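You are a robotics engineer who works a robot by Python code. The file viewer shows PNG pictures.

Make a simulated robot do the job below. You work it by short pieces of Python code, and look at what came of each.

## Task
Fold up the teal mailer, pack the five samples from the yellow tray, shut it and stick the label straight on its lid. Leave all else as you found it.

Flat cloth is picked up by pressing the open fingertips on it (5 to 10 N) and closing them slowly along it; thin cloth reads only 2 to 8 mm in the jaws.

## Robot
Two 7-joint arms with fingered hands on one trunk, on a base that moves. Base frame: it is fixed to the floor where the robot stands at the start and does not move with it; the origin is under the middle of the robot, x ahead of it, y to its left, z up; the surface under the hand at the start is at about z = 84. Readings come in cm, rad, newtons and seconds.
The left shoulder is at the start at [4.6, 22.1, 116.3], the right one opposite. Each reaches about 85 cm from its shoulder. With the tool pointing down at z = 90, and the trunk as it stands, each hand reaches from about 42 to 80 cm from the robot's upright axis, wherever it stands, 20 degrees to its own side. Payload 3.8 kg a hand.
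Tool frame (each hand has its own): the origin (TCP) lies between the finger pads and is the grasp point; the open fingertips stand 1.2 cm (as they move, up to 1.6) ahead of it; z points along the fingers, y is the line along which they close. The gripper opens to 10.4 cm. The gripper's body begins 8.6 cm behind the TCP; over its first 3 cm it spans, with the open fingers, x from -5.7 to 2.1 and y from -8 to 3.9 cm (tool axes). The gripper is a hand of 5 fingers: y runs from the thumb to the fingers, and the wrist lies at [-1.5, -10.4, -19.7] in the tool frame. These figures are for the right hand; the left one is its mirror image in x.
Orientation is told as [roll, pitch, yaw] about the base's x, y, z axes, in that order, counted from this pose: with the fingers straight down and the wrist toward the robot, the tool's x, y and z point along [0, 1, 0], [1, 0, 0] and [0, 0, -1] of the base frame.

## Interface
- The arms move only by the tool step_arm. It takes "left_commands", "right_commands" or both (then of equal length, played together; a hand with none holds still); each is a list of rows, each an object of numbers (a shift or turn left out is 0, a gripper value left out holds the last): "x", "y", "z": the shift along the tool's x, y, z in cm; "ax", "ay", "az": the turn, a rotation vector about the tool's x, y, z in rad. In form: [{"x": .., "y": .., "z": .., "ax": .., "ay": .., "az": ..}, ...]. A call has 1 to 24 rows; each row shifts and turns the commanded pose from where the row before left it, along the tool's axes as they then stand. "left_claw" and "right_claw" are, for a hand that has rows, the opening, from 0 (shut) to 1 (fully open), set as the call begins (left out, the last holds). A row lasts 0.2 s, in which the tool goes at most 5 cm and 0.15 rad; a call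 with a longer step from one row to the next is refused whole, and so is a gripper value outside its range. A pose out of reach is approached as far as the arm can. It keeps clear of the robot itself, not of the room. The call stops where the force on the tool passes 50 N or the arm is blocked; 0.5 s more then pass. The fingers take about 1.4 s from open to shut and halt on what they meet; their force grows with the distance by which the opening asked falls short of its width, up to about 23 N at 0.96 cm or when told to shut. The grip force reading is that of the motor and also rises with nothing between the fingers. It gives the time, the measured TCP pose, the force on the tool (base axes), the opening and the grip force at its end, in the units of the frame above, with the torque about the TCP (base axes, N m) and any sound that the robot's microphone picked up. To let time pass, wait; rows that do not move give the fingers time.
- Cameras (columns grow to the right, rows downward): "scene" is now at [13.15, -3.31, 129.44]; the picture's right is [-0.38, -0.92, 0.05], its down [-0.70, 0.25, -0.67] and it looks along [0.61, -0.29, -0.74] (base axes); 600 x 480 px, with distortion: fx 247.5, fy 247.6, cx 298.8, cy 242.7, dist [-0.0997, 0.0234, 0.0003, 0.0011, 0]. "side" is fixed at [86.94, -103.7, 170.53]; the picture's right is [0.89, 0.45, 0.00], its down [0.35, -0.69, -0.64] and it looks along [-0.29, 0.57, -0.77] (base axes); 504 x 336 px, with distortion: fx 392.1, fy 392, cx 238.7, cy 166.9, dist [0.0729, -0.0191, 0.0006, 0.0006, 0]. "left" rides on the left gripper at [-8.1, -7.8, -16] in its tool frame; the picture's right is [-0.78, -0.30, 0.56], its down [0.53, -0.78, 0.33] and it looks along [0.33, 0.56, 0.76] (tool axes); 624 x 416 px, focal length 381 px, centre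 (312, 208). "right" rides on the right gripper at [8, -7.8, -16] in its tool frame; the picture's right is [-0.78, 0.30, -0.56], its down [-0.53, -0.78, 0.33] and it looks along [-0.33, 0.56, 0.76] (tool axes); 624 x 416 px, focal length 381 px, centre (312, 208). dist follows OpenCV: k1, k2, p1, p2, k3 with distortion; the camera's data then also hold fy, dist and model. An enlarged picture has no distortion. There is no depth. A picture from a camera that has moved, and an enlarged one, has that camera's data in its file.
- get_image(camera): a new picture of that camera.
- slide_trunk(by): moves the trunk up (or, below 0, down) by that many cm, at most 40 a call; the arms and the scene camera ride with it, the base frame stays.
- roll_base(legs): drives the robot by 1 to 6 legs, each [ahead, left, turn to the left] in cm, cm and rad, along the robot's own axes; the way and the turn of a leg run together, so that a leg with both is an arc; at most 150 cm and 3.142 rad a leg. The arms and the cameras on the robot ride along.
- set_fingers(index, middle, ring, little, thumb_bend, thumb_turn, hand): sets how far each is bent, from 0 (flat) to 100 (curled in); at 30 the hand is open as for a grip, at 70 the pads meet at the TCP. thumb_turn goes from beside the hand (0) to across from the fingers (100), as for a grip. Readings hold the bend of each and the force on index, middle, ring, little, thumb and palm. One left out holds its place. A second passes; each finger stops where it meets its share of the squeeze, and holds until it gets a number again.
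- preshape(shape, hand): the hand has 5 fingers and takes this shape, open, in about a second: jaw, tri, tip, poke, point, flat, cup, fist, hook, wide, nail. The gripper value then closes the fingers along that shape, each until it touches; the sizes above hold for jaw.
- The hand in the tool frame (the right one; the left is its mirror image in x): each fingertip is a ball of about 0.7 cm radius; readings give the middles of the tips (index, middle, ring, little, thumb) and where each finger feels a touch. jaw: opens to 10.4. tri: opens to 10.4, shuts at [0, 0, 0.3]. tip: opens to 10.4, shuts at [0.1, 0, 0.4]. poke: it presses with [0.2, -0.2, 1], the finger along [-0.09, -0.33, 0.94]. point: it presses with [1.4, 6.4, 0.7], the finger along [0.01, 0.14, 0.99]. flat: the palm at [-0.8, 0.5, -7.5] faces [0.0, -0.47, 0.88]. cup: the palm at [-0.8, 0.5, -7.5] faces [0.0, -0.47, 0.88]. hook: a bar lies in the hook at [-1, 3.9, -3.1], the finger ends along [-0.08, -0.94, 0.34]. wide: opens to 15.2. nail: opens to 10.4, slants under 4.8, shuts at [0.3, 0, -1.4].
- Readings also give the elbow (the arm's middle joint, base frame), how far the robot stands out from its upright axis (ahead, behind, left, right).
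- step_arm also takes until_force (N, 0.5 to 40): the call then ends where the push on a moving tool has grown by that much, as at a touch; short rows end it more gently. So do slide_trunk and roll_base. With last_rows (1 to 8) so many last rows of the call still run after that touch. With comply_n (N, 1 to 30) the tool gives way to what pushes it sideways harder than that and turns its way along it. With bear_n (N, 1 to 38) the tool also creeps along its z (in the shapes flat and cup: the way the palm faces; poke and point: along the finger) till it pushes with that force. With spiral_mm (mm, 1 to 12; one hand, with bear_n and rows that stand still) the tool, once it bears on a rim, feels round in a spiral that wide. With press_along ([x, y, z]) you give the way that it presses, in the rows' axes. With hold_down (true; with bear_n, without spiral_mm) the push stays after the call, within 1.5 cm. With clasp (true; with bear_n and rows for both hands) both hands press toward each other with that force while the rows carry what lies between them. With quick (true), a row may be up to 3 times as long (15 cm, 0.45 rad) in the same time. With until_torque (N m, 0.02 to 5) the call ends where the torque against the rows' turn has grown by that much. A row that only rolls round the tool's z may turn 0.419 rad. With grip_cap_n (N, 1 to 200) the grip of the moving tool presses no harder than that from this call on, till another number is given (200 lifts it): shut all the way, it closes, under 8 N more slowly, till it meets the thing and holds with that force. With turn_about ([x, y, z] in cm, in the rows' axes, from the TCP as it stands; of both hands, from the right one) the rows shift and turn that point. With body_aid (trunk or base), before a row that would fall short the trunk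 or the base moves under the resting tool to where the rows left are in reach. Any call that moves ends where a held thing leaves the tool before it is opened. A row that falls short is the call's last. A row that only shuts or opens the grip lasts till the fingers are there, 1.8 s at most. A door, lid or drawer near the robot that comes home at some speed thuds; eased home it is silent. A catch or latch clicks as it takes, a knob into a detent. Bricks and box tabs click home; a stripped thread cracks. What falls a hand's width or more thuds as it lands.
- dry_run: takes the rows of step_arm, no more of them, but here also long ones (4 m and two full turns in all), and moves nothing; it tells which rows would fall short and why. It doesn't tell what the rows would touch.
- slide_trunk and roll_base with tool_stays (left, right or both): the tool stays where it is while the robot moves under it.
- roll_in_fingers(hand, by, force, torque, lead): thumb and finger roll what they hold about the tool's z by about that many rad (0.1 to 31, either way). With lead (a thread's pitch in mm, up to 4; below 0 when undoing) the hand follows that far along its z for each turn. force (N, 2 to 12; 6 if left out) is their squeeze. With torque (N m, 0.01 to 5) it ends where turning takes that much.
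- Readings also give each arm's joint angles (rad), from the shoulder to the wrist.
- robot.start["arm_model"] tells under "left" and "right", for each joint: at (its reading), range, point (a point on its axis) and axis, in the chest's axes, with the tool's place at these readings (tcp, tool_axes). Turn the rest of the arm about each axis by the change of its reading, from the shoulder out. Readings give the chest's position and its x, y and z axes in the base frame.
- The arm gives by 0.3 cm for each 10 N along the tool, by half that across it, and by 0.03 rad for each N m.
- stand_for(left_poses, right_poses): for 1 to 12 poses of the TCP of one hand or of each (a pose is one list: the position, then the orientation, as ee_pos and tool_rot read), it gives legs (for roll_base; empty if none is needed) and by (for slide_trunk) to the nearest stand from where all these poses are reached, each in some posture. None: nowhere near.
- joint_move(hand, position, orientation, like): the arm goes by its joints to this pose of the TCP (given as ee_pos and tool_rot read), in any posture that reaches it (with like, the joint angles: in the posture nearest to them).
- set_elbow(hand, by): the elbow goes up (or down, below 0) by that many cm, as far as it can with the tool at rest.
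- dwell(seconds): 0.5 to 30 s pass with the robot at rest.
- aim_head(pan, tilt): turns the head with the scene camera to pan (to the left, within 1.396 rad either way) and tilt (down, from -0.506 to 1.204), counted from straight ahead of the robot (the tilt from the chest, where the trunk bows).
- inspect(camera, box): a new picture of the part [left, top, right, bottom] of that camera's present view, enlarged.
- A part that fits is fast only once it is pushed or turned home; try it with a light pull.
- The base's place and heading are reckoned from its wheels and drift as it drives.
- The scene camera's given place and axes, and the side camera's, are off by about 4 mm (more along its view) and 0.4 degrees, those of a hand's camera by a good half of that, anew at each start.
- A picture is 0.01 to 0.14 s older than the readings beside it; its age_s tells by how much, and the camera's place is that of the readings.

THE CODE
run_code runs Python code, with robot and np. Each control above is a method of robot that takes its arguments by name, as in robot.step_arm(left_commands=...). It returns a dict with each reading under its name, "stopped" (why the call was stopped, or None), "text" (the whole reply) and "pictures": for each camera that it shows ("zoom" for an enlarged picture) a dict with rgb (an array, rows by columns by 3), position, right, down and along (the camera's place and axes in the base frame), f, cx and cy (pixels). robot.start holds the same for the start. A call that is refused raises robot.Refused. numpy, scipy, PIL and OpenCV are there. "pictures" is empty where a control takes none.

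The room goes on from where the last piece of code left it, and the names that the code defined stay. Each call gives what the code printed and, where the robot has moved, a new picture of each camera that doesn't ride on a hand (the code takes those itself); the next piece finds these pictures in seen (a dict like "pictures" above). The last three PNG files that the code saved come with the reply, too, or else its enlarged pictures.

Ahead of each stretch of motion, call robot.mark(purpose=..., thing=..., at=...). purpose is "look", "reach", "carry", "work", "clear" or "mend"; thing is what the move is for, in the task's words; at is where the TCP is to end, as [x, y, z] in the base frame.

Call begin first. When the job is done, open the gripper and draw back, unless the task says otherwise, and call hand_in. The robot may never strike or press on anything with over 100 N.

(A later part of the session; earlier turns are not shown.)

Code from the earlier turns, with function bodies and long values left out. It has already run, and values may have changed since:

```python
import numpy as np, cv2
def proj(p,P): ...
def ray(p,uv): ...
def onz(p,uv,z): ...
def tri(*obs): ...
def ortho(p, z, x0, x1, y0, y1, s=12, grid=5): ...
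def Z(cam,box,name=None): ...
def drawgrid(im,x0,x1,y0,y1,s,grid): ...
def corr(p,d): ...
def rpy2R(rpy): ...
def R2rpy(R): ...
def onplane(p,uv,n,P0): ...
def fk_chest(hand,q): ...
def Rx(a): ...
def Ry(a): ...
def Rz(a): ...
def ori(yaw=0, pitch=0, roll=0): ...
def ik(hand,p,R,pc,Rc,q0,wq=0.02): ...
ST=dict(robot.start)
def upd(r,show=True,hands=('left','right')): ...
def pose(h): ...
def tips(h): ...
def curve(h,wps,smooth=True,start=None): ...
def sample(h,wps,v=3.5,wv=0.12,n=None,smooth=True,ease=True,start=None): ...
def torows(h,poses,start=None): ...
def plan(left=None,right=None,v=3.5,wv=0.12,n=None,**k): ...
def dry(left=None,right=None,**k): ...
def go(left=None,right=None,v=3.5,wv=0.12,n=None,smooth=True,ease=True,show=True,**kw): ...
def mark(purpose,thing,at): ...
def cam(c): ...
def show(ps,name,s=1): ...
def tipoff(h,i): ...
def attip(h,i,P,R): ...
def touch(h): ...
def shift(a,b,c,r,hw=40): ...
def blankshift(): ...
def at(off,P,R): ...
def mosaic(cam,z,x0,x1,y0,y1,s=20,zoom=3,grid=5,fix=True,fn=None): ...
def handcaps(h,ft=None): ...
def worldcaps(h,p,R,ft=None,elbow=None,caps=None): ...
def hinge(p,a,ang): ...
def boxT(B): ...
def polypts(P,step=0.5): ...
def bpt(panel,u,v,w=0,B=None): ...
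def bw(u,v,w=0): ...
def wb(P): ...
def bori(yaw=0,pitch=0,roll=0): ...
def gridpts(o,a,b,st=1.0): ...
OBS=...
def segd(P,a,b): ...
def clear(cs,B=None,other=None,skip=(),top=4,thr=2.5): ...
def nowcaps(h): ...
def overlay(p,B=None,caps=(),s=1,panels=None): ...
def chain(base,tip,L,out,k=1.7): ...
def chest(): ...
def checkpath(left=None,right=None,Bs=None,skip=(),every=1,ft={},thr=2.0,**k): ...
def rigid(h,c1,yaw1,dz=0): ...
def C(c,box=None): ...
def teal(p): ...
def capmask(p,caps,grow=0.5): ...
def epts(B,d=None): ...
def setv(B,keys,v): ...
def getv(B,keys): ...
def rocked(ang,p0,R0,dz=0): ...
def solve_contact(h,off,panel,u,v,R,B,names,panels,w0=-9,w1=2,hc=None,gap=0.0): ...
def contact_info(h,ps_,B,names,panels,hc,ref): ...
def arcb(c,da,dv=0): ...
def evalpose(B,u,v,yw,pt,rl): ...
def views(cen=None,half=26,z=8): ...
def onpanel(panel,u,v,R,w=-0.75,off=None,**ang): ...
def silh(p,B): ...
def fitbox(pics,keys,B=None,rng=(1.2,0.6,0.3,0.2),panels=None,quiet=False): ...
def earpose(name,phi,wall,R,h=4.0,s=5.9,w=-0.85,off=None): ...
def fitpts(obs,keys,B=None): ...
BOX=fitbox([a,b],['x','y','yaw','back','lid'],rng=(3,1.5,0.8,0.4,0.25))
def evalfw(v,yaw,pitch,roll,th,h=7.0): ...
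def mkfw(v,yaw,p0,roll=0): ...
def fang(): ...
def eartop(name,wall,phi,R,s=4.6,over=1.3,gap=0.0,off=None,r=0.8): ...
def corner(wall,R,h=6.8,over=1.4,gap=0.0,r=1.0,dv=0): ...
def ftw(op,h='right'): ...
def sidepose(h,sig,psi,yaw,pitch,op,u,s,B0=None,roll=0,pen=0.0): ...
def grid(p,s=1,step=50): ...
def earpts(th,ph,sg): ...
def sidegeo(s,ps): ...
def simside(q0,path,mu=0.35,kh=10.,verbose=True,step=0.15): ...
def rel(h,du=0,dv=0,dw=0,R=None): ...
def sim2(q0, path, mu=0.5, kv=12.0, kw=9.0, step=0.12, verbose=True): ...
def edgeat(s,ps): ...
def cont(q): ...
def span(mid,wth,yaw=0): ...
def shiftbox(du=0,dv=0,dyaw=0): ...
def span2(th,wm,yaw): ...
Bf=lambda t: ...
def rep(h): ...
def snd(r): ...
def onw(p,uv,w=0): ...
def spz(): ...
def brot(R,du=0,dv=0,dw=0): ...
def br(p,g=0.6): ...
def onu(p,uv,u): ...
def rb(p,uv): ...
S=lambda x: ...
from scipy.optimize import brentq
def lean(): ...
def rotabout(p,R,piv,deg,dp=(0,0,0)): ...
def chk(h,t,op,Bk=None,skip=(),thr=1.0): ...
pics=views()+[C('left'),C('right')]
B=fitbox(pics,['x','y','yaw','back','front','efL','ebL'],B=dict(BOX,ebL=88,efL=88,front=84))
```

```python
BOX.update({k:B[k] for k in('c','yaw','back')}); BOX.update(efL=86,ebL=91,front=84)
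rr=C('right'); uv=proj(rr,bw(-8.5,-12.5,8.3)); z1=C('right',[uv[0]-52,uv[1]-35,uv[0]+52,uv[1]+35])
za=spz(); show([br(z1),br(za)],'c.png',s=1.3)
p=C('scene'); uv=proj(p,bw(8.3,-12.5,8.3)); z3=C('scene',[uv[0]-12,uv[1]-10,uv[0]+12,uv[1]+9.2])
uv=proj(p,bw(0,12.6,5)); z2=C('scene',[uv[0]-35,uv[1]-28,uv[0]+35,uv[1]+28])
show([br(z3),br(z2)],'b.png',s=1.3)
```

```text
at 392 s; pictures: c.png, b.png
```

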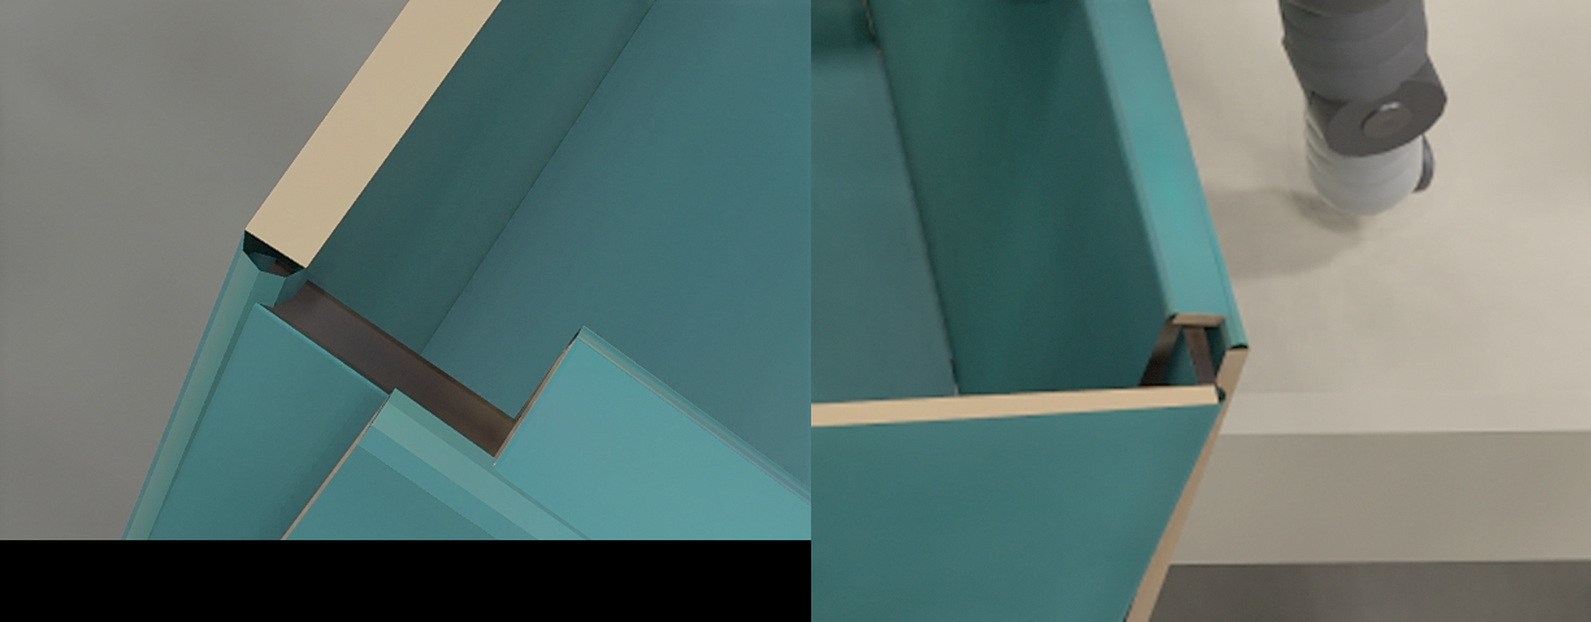

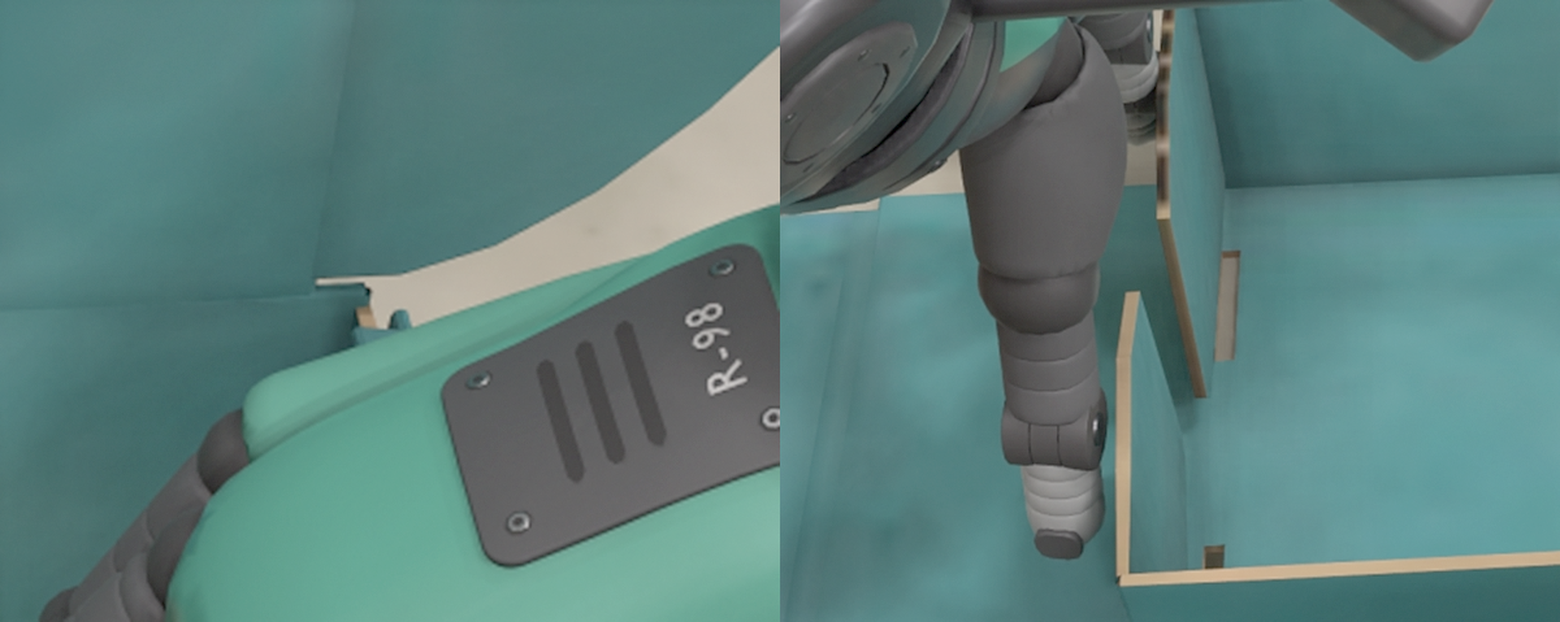

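```python
print({k:(v.min(0).round(1),v.max(0).round(1)) for k,v in OBS.items()})
BOX.update(front=85,back=84.5)
for v in(12.7,21,29.6,38): 
    f=lambda u: bw(u,v)[0]-28.1-0.066*bw(u,v)[1]; print(v,round(brentq(f,-20,20),2))
seqL=[(0,0,75,46,15,-5.2,6.2),(15,0,78,46,15,-5.0,6.2),(35,0,84,46,14,-3.8,6.2),(55,2,90,42,10,-2.2,6.0),(75,4,90,36,7,-1.0,5.8),(90,10,90,33,7,-0.8,5.7),(90,45,90,26,7,-0.8,5.6),(90,85,90,14,6.8,-0.8,5.4)]
SL=[]
for a in seqL:
    t,Bk,who,w=sidepose('left',*a); SL.append((t,Bk)); print(a[:2],who,round(w,2),'mid',wb(t[0]+t[1]@ftw(a[4],'left')[1]).round(1),end=' '); chk('left',t,a[4],Bk,skip=('iL',),thr=1.5)
show([C('scene',[0,90,260,298])],'c.png',s=1.3)
```

```text
{'card': (array([ 27.3, -94.1,  84.2]), array([ 57. , -50.8, 110.5])), 'disp': (array([49.8, 14. , 84.2]), array([64.5, 27.1, 91.6])), 'tray': (array([ 55., -82.,  86.]), array([ 75.5, -52. ,  86. ]))}
12.7 -2.03
21 -1.62
29.6 -1.2
38 -0.78
(0, 0) f1b -2.75 mid [-5.2 27.8 -2.8] [-7.4 32.1 -9.2] op 15 idx [-6.8 27.4 -2.2] th [ -9.1  38.5 -14.2] [] ik 0.0 [ 0.52  0.91 -1.06  0.8  -0.18  1.42  0.83]
(15, 0) f1b -2.15 mid [-5.  27.9  1.8] [-7.  32.3 -4.6] op 15 idx [-6.6 27.5  2.3] th [-8.3 38.8 -9.6] [] ik 0.0 [ 0.46  1.   -0.89  0.98 -0.29  1.41  0.95]
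(35, 0) f1b -1.6 mid [-3.8 26.   7.4] [-5.3 30.5  1.4] op 14 idx [-5.4 25.8  7.8] th [-5.9 36.6 -3.4] [] ik 0.0 [ 0.35  0.9  -0.41  1.11  2.47 -1.51 -1.89]
(55, 2) f1b -1.2 mid [-2.2 22.1 11.7] [-3.3 26.6  8.2] op 10 idx [-3.9 22.2 11.7] th [-3.3 30.8  4.1] [] ik 0.0 [ 0.42  0.81 -0.24  1.28  2.22 -1.56 -1.6 ]
(75, 4) f1b -1.35 mid [-1.  17.5 14. ] [-2.1 21.1 11.9] op 7 idx [-2.7 17.5 14.1] th [-2.1 24.4  9.2] [] ik 0.0 [ 0.51  0.85 -0.36  1.47  2.16 -1.39 -1.41]
(90, 10) f1c -0.95 mid [-0.8 12.6 14.7] [-1.9 16.4 12.7] op 7 idx [-2.5 12.7 14.7] th [-1.9 19.9 10.2] [] ik 0.0 [ 0.54  0.75 -0.35  1.57  2.   -1.35 -1.26]
(90, 45) f1c -1.0 mid [-0.8  9.3 13.5] [-1.9 13.2 12. ] op 7 idx [-2.5  9.3 13.6] th [-1.9 17.   9.9] [] ik 0.0 [ 0.58  0.68 -0.39  1.63  1.8  -1.35 -1.12]
(90, 85) f1c -1.0 mid [-0.8  7.1 10.2] [-1.9 11.1  9.6] op 6.8 idx [-2.5  7.1 10.3] th [-1.9 15.2  8.4] [(1.3, 'thc', 'efL'), (1.4, 'thc', 'pL'), (1.4, 'thc', 'sL')] ik 0.0 [ 0.68  0.66 -0.54  1.66  1.6  -1.35 -0.98]
at 392 s; pictures: c.png
```

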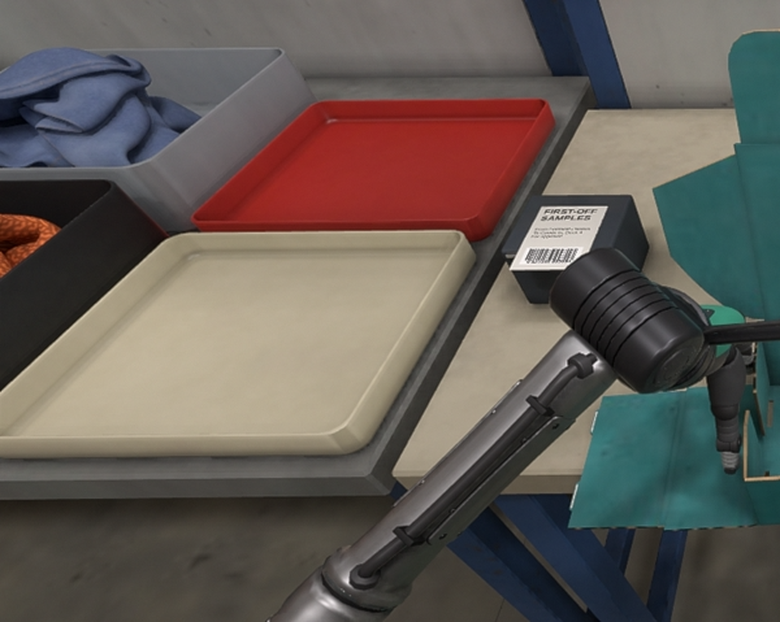

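```python
OBS['ltable']=np.array([[30.3+0.066*(y-33)+dx,y,z] for y in np.arange(33,70,1.5) for dx,z in[(0,81),(0,84.5),(2,87),(5,87),(9,87)]])
tU,_,_,_=sidepose('left',0,0,66,42,15,-5.0,6.6); print(wb(tU[0]),[wb(tU[0]+tU[1]@f).round(1).tolist() for f in ftw(15,'left')])
bv=lambda du,dv,dw: Rz(BOX['yaw'])@np.array([du,dv,dw],float)
WU=[(bw(-2.2,21.5,7.2),bori(-10,2)),(bw(-7.5,31,4.5),bori(-38,18)),(bw(-10.2,36,-3.5),bori(-60,35)),(tU[0]+bv(-1.2,2.6,-0.6),tU[1]),(tU[0]+bv(0,0,-0.7),tU[1])]
checkpath(left=WU,v=3.2,thr=1.2,ft={'left':ftw(15,'left')})
PS,RW=plan(WU,None,3.2,0.12); print(len(RW['left'])); print(robot.dry_run(left_commands=RW['left'])['text'][:500])
```

```text
[-8.051 32.521 -8.96 ] [[-6.5, 27.5, -2.4], [-5.0, 28.2, -2.9], [-3.4, 29.2, -2.8], [-2.5, 31.4, -2.0], [-10.8, 38.9, -13.5]]
12 left [(1.1, 'f0c', 'iL')]
13 left [(0.6, 'f0c', 'iL')]
16 left [(0.7, 'f1b', 'iL')]
17
every row is in reach
left fingertips at the last pose, as now bent (base frame): [[23.5, 14.2, 78.1], [25.1, 14.8, 78.1], [26.4, 15.7, 78.4], [27.4, 17.5, 79.6], [20.7, 22.3, 70.7]]
at 392 s; pictures: scene, side
```

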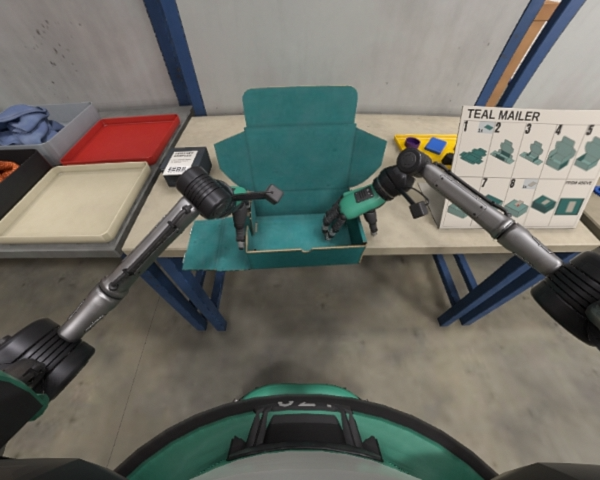

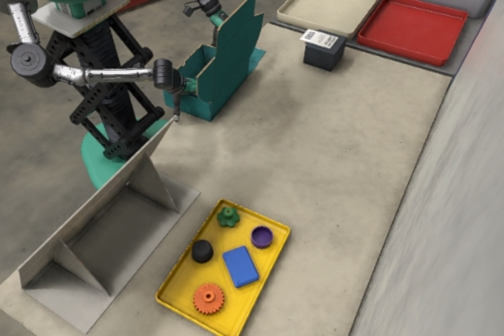

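```python
tU=(tU[0]+bv(-0.5,0,0),tU[1])
WU=[(bw(-2.2,21.5,7.4),bori(-10,2)),(bw(-7.8,31.6,4.8),bori(-38,18)),(bw(-11,37,-3.5),bori(-60,35)),(tU[0]+bv(-1.4,3.3,-0.7),tU[1]),(tU[0]+bv(0,0,-0.7),tU[1])]
checkpath(left=WU,v=3.2,thr=1.2,ft={'left':ftw(15,'left')})
mark('reach','teal mailer: left side panel',WU[-1][0])
r=go(left=WU,v=3.2,left_claw=1.0); print(ST['left_joint angles'],[wb(t).round(1).tolist() for t in tips('left')])
pics=views(bw(0,15,3))+[C('left'),C('right')]
show([pics[0],pics[1]],'c.png',s=1.2); show([overlay(pics[2],BOX),pics[3]],'b.png',s=1.2)
```

```text
16 left [(0.7, 'f1b', 'iL')]
t 396.2 stopped: None {'right_still pressing with': 18, 'right_touch': [None, [-0.81, 6.09, 1.1], None, None, None], "left joints allow a turn about the tool's z of": [1.396, -1.745]}
  left [21.92, 18.54, 74.7] [  0.3 -42.  -67.5] F [-0.2, 0.7, -0.7] w 15.2 ff [0.1, 0.1, 0.0, 0.0, 0.1, 0.0] elb [-12.  30.  98.]
[0.009, 0.653, 0.007, 1.086, 2.189, -1.356, -1.984] [[-7.0, 27.8, -3.2], [-5.3, 28.4, -3.0], [-3.9, 29.1, -2.7], [-3.0, 31.4, -1.9], [-11.3, 39.3, -14.1]]
at 396 s; pictures: scene, side, c.png, b.png
```

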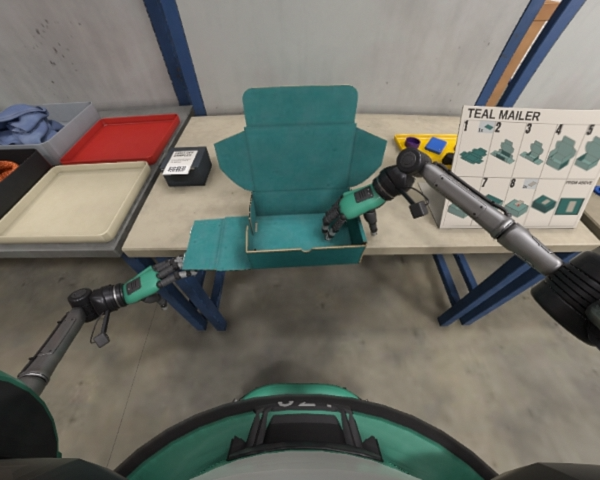

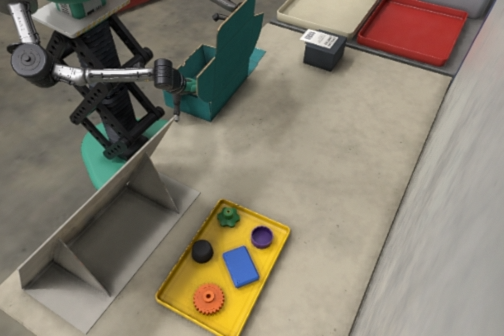

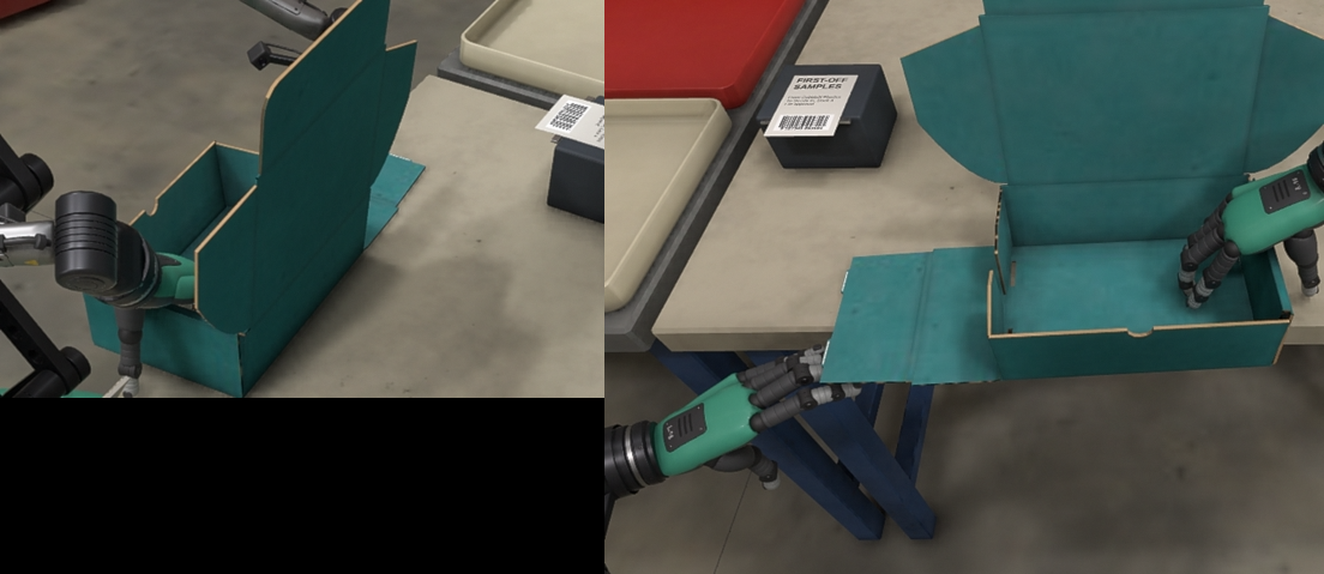

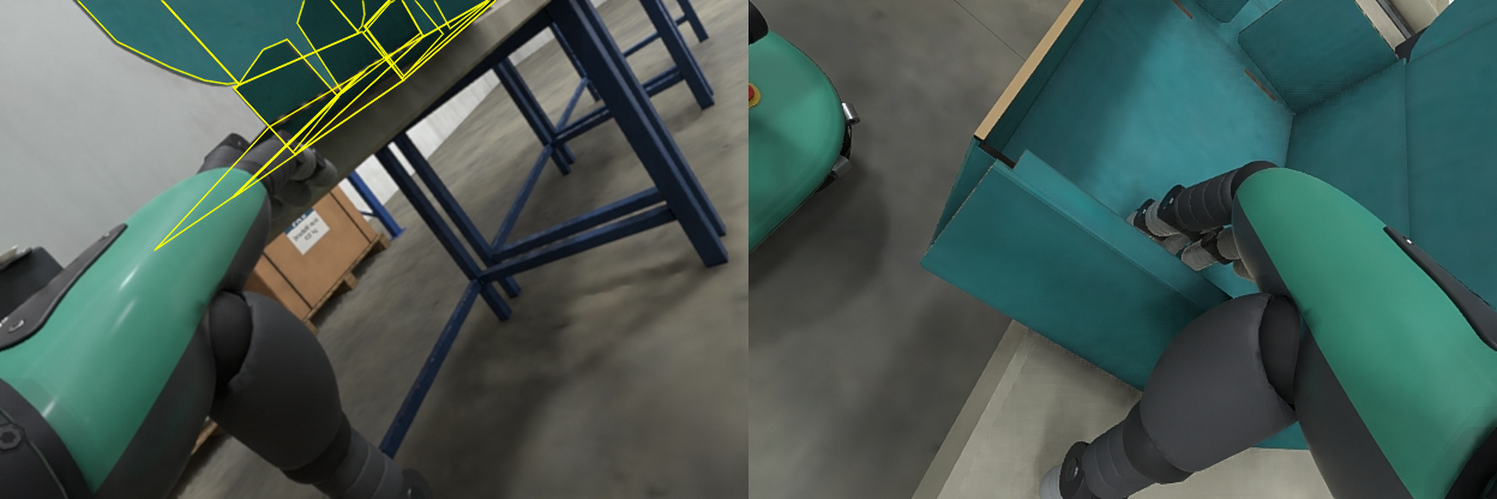

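```python
seq=[(0,0,67,42,15,-5.4,6.4),(14,0,71,42,15,-5.1,6.2),(28,0,77,42,15,-4.4,6.2),(42,0,84,42,15,-3.4,6.2)]
WS=[sidepose('left',*a)[0] for a in seq]
checkpath(left=WS,v=1.8,thr=1.0,skip=('iL',))
mark('work','teal mailer: fold left side wall up',WS[-1][0])
r=go(left=WS,v=1.8); rep('left'); print(ST['right_force'],ST['left_joint angles'])
pics=views(bw(0,10,5))+[C('left'),C('right')]
B=fitbox(pics,['x','y','yaw','sL','back'],B=dict(BOX,sL=42))
show([overlay(pics[0],B),overlay(pics[1],B)],'c.png',s=1.2); show([overlay(pics[2],B),pics[3]],'b.png',s=1.2)
```

```text
t 399.1 stopped: None {'left_touch': [None, [1.05, 9.46, -3.01], None, None, None], 'right_still pressing with': 18, 'right_touch': [None, [-0.77, 6.07, 1.06], None, None, None], "left joints allow a turn about the tool's z of": [1.571, -1.571]}
  left [25.25, 15.79, 87.19] [  0.  -42.1 -84.7] F [-0.7, 0.9, -0.3] w 15.2 ff [0.0, 1.0, 0.0, 0.0, 0.0, 0.1] elb [ -7.  31. 101.]
left tcp [-5.06 30.02  2.84] touch [None, [-3.47, 25.16, 11.41], None, None, None] F [-0.7, 0.9, -0.3] [0.0, 1.0, 0.0, 0.0, 0.0, 0.1]
[0.1, -0.6, 17.6] [0.248, 0.777, -0.101, 1.229, 2.173, -1.548, -1.703]
{'x': 29.81, 'y': -14.29, 'yaw': -0.55, 'sL': 38.12, 'back': 84.54} n 639 med 0.102
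at 399 s; pictures: scene, side, c.png, b.png
```

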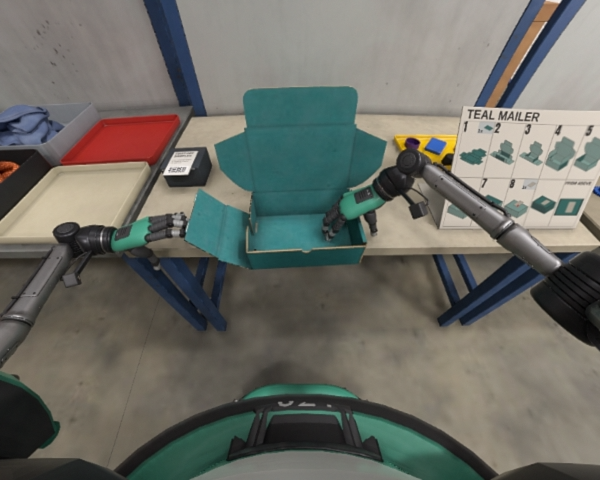

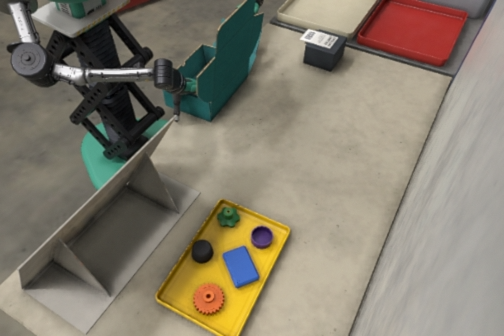

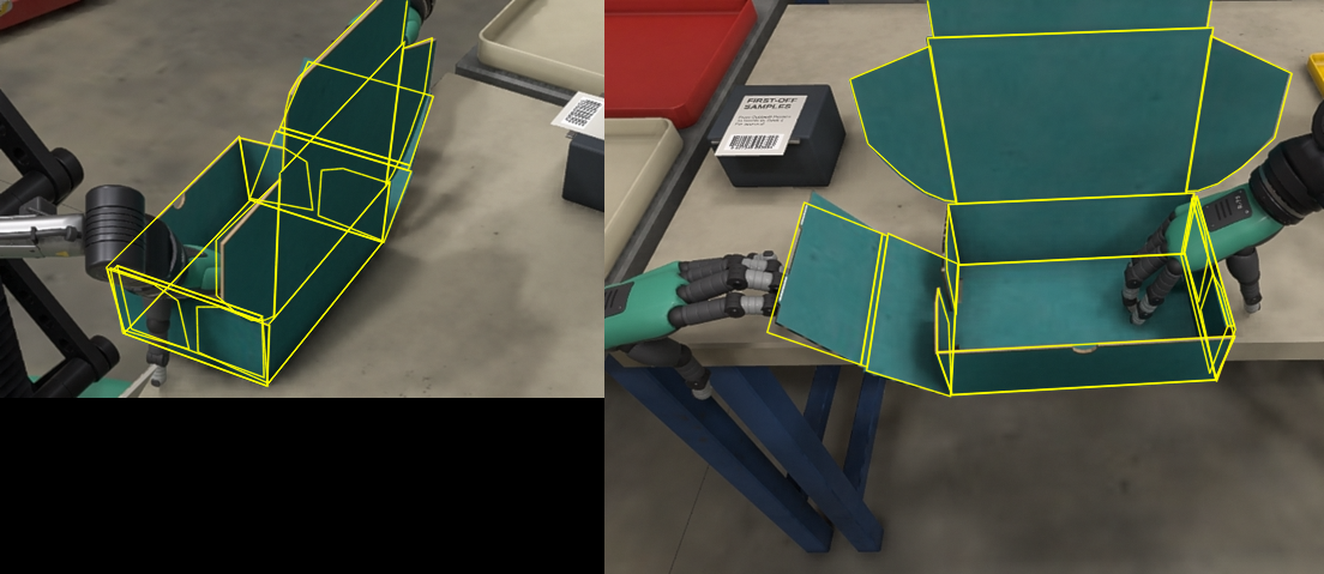

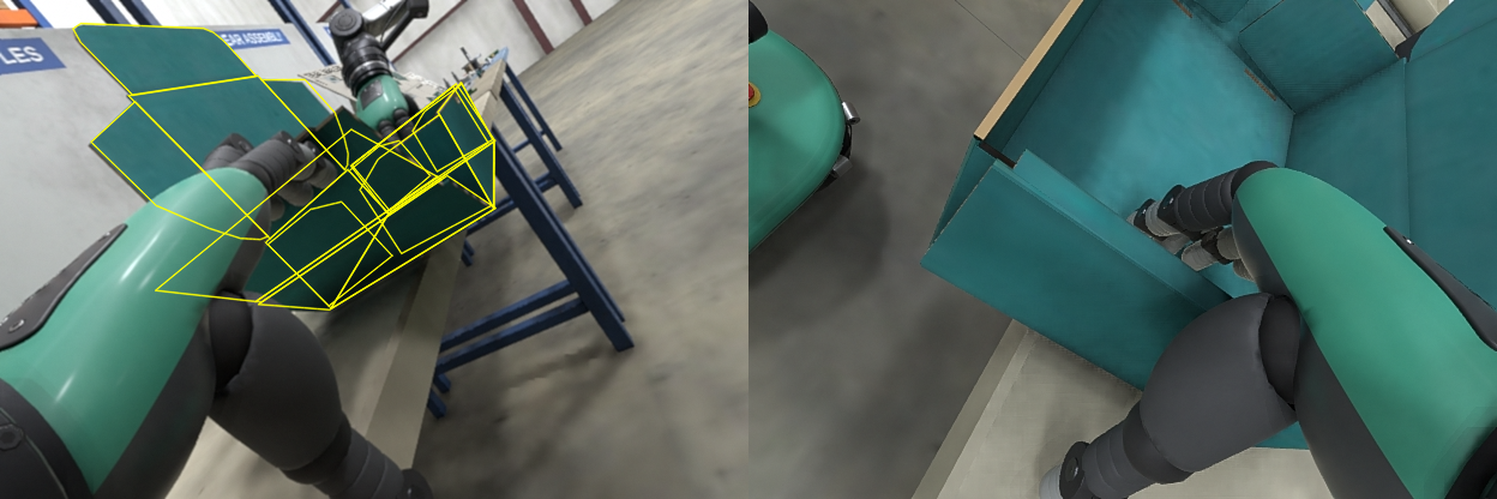

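```python
BOX.update({k:B[k] for k in('c','yaw','back')})
seq=[(44,6,86,41,13,-3.1,6.1),(49,6,88,40,11,-2.8,6.0),(55,6,90,38,8.8,-2.4,6.0),(62,6,90,37,6.9,-2.0,5.9),(69,7,90,36,6.9,-1.6,5.9),(76,8,90,35,6.9,-1.3,5.8),(83,10,90,34,6.9,-1.0,5.8),(88,17,90,32,6.9,-0.8,5.7),(90,29,90,29,6.9,-0.8,5.7),(90,42,90,26,6.9,-0.8,5.6),(90,55,90,22,6.9,-0.8,5.6),(90,68,90,18,6.9,-0.8,5.5),(90,80,90,15,6.9,-0.8,5.5),(90,88,90,13,6.9,-0.8,5.4)]
WS=[sidepose('left',*a)[0] for a in seq]
rows=torows('left',WS); print([round(np.linalg.norm([q['x'],q['y'],q['z']]),1) for q in rows])
mark('work','teal mailer: fold left side wall up and over',WS[-1][0])
r=upd(robot.step_arm(left_commands=rows,left_claw=0.47),hands=('left',)); rep('left'); print(ST['right_force'],ST['left_fingertips'])
pics=views(bw(0,10,5))+[C('left'),C('right')]
B=fitbox(pics,['x','y','yaw','sL','back'],B=dict(BOX,sL=88,pL=45,iL=45,efL=90,ebL=90))
show([overlay(pics[0],B),overlay(pics[1],B)],'c.png',s=1.2); show([pics[2],pics[3]],'b.png',s=1.2)
```

```text
[np.float64(2.5), np.float64(2.4), np.float64(2.5), np.float64(2.6), np.float64(2.2), np.float64(2.2), np.float64(2.2), np.float64(2.0), np.float64(1.7), np.float64(1.1), np.float64(1.1), np.float64(1.1), np.float64(1.0), np.float64(0.6)]
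t 402.2 stopped: None {'left_touch': [None, [0.99, 4.32, 1.24], None, None, None], 'right_still pressing with': 18, 'right_touch': [None, [-0.72, 6.21, 1.13], None, None, None], "left joints allow a turn about the tool's z of": [2.269, -2.269]}
  left [27.97, -3.33, 93.82] [ -0.1 -13.2 -90.6] F [0.2, 0.4, 2.1] w 7.14 ff [0.0, 1.9, 0.0, 0.0, 0.0, 0.1] elb [  2.  28. 104.]
left tcp [-1.94 10.94  9.47] touch [None, [-0.96, 6.45, 9.25], None, None, None] F [0.2, 0.4, 2.1] [0.0, 1.9, 0.0, 0.0, 0.0, 0.1]
[-0.6, -1.3, 19.6] [[-0.56, 4.35, 0.39], [1.08, 4.4, 0.48], [2.7, 4.47, -0.03], [4.29, 4.56, -1.32], [-0.05, -4.25, 0.34]]
{'x': 29.98, 'y': -14.35, 'yaw': -0.44, 'sL': 87.99, 'back': 83.75} n 546 med 0.09
at 402 s; pictures: scene, side, c.png, b.png
```

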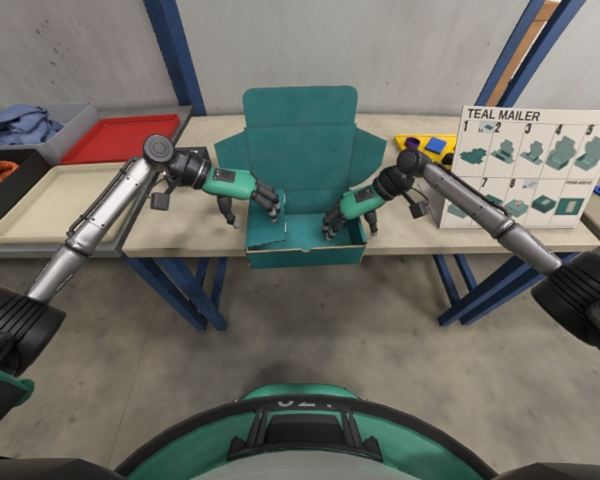

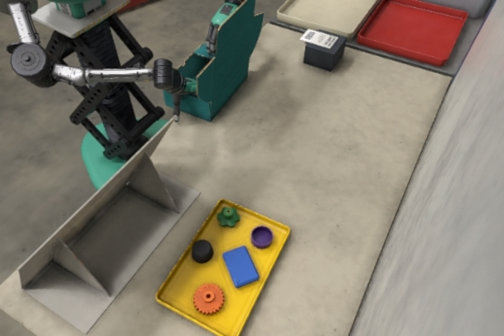

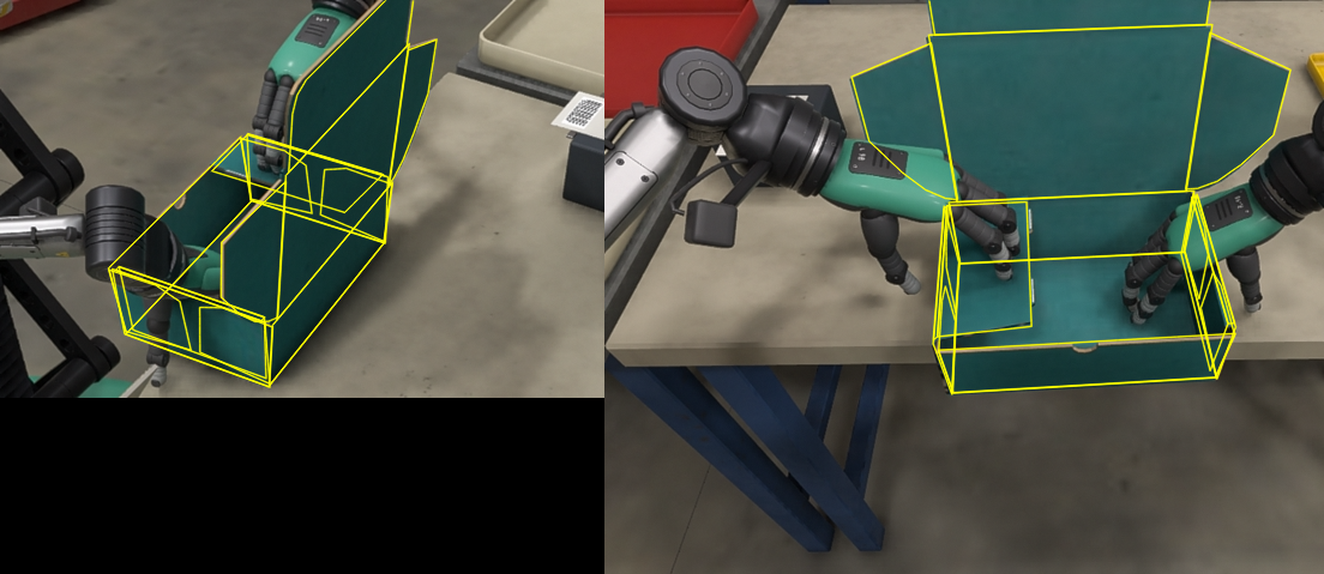

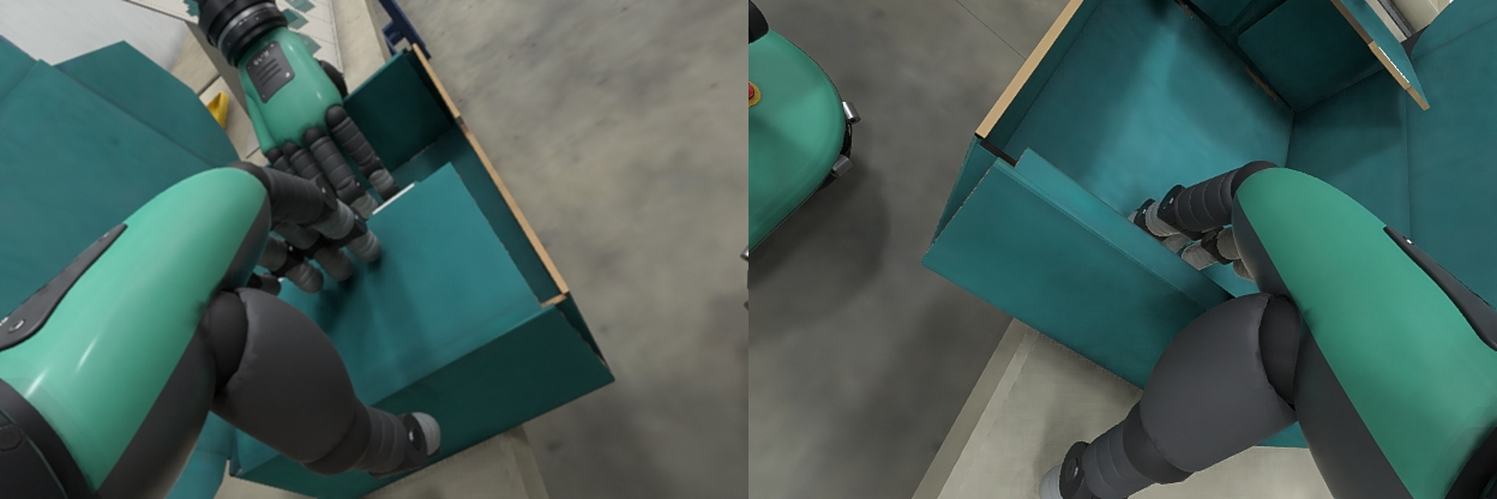

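```python
BOX.update({k:B[k] for k in('c','yaw','back')}); BOX.update(sL=89,pL=45,iL=45,efL=90,ebL=90)
a1=sidepose('left',90,103,90,10,5.2,-1.3,5.3)[0]; a2=sidepose('left',90,120,90,5,5.0,-1.5,5.2)[0]
a1=(a1[0]+bv(0,0.2,0),a1[1]); a2=(a2[0]+bv(0,0.3,0),a2[1])
r=go(left=[a1,a2],v=1.0,left_claw=0.335,ease=False); rep('left'); print(ST['right_force'])
if not r['stopped'] and np.linalg.norm(ST['left_force'])<7:
    a3=sidepose('left',90,132,90,3,4.0,-1.7,5.2)[0]; a4=sidepose('left',90,143,90,2,4.0,-1.9,5.4)[0]
    r=go(left=[(a3[0]+bv(0,0.15,0),a3[1]),(a4[0]+bv(0,0.15,0),a4[1])],v=0.9,left_claw=0.26,ease=False); rep('left')
def splz():
    p=C('scene'); uv=proj(p,bw(-7,12.5,8)); return C('scene',[uv[0]-12,uv[1]-10,uv[0]+12,uv[1]+9.2])
pics=[C('left'),C('right')]
show([br(splz()),pics[0]],'c.png',s=1.2); show([pics[1]],'b.png',s=1.2)
```

```text
t 403.3 stopped: None {'left_touch': [[-0.93, 2.87, 1.25], [1.13, 2.95, 1.11], None, None, [0.06, -2.16, 0.32]], 'right_still pressing with': 18, 'right_touch': [None, [-0.78, 6.1, 1.07], None, None, None], "left joints allow a turn about the tool's z of": [2.443, -2.269]}
  left [27.55, -3.35, 91.35] [  0.1  -5.  -90.5] F [0.0, 1.6, 2.7] w 4.53 ff [2.5, 0.6, 0.1, 0.0, 5.3, 0.1] elb [  3.  27. 104.]
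left tcp [-2.52 10.98  7.  ] touch [[-3.45, 8.01, 6.01], [-1.39, 7.94, 6.15], None, None, [-2.45, 13.11, 6.49]] F [0.0, 1.6, 2.7] [2.5, 0.6, 0.1, 0.0, 5.3, 0.1]
[0.2, 0.6, 16.7]
t 405.0 stopped: None {'left_touch': [None, None, [3.01, 1.95, 0.67], None, [0.01, -2.29, 0.36]], 'right_still pressing with': 18, 'right_touch': [None, [-0.82, 6.2, 1.16], None, None, None], "left joints allow a turn about the tool's z of": [2.443, -2.269]}
  left [27.08, -3.47, 89.58] [ -0.3  -1.9 -90.2] F [2.0, 2.0, 4.7] w 3.76 ff [0.3, 0.2, 2.5, 0.1, 1.8, 0.0] elb [  3.  27. 104.]
left tcp [-2.98 10.86  5.23] touch [None, None, [0.03, 8.9, 4.61], None, [-2.99, 13.13, 4.79]] F [2.0, 2.0, 4.7] [0.3, 0.2, 2.5, 0.1, 1.8, 0.0]
at 405 s; pictures: scene, side, c.png, b.png
```

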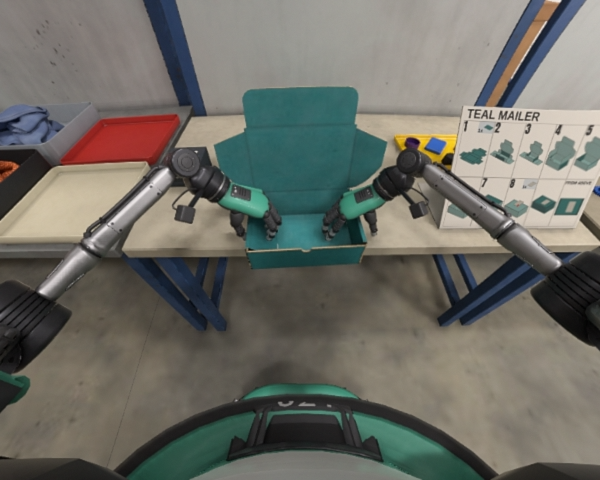

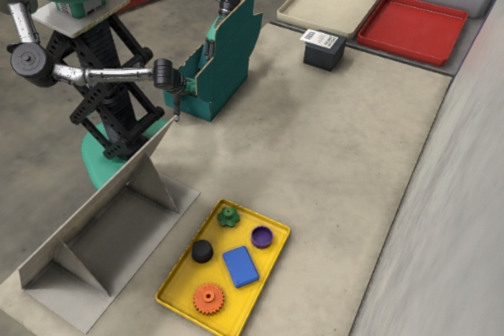

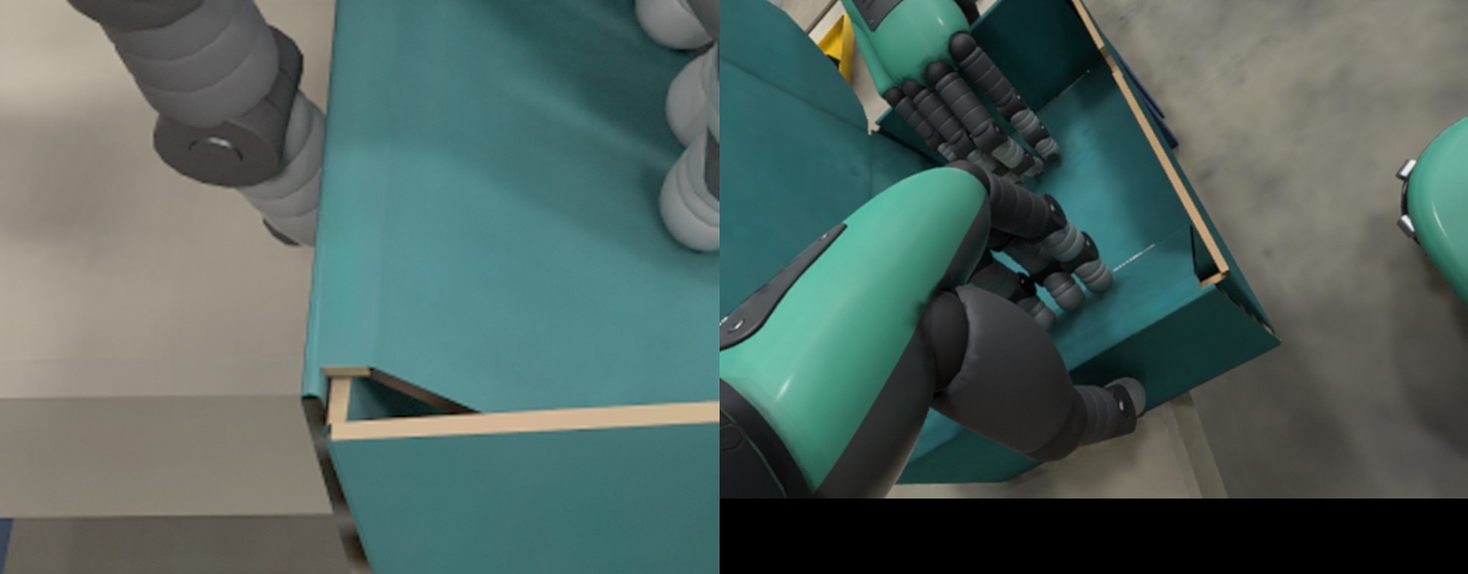

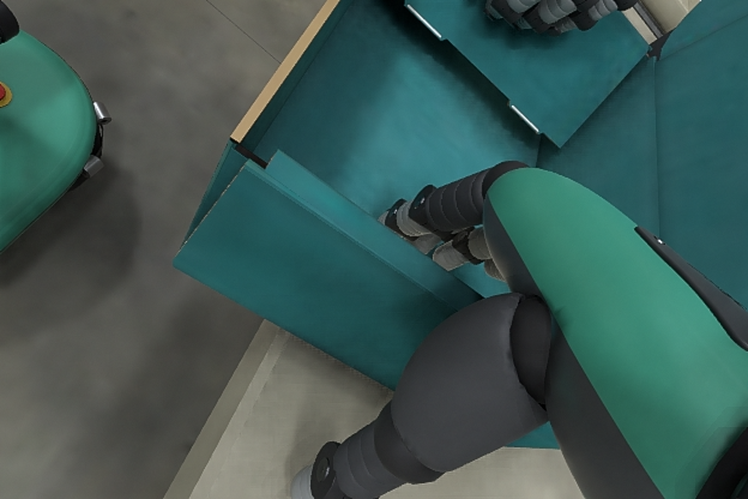

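```python
r=go(left=[(bw(-3.0,11.85,3.7),bori(-90,2,-5))],n=3,left_claw=0.165,ease=False); rep('left'); snd(r)
if not r['stopped'] and np.linalg.norm(ST['left_force'])<12:
    r=go(left=[(bw(-3.1,12.6,3.1),bori(-90,3,-12))],n=3,left_claw=0.0,ease=False,grip_cap_n=200); rep('left'); snd(r)
print(ST['left_fingertips'],ST['right_force'])
def tabz():
    rr=C('right'); uv=proj(rr,bw(0,12,1.5)); x=np.clip(uv[0],110,514); return C('right',[x-110,0,x+110,146.7])
show([br(splz()),br(tabz())],'c.png',s=1.3)
```

```text
t 406.1 stopped: None {'left_touch': [[-0.55, 1.06, 0.39], [1.1, 1.09, 0.38], None, None, [0.03, -1.26, 0.24]], 'right_still pressing with': 18, 'right_touch': [None, [-0.75, 6.14, 1.21], None, None, None], "left joints allow a turn about the tool's z of": [2.269, -2.269]}
  left [26.97, -2.35, 87.85] [ -4.8  -1.9 -90.2] F [0.4, 2.6, 2.6] w 2.72 ff [1.7, 0.7, 0.3, 0.0, 4.7, 0.0] elb [  3.  27. 104.]
left tcp [-3.1  11.98  3.5 ] touch [[-3.68, 10.9, 3.19], [-2.03, 10.88, 3.07], None, None, [-3.1, 13.23, 3.22]] F [0.4, 2.6, 2.6] [1.7, 0.7, 0.3, 0.0, 4.7, 0.0]
SOUND []
t 407.4 stopped: None {'left_touch': [[-0.53, 1.17, 0.5], [1.11, 1.19, 0.42], [2.79, 1.16, 0.12], [4.25, 1.03, -1.04], [-0.01, -1.12, 0.2]], 'right_still pressing with': 18, 'right_touch': [None, [-0.77, 6.33, 1.09], None, None, None], "left joints allow a turn about the tool's z of": [2.094, -3.665]}
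  left [27.1, -2.12, 87.88] [-11.6  -3.3 -90.5] F [1.1, -7.3, 9.4] w 2.08 ff [9.3, 8.5, 2.8, 2.7, 14.8, 0.0] elb [  4.  26. 104.]
  off target left [ 0.12 -0.39  0.43]
left tcp [-2.97 12.21  3.53] touch [[-3.6, 11.02, 3.21], [-1.97, 10.98, 2.97], [-0.27, 11.01, 2.92], [1.4, 11.19, 3.76], [-3.02, 13.31, 3.27]] F [1.1, -7.3, 9.4] [9.3, 8.5, 2.8, 2.7, 14.8, 0.0]
SOUND []
[[-0.52, 1.62, 0.38], [0.99, 1.7, 0.34], [2.64, 1.62, -0.12], [4.14, 1.54, -1.22], [-0.05, -1.62, 0.19]] [1.6, 0.5, 17.1]
at 408 s; pictures: scene, side, c.png
```

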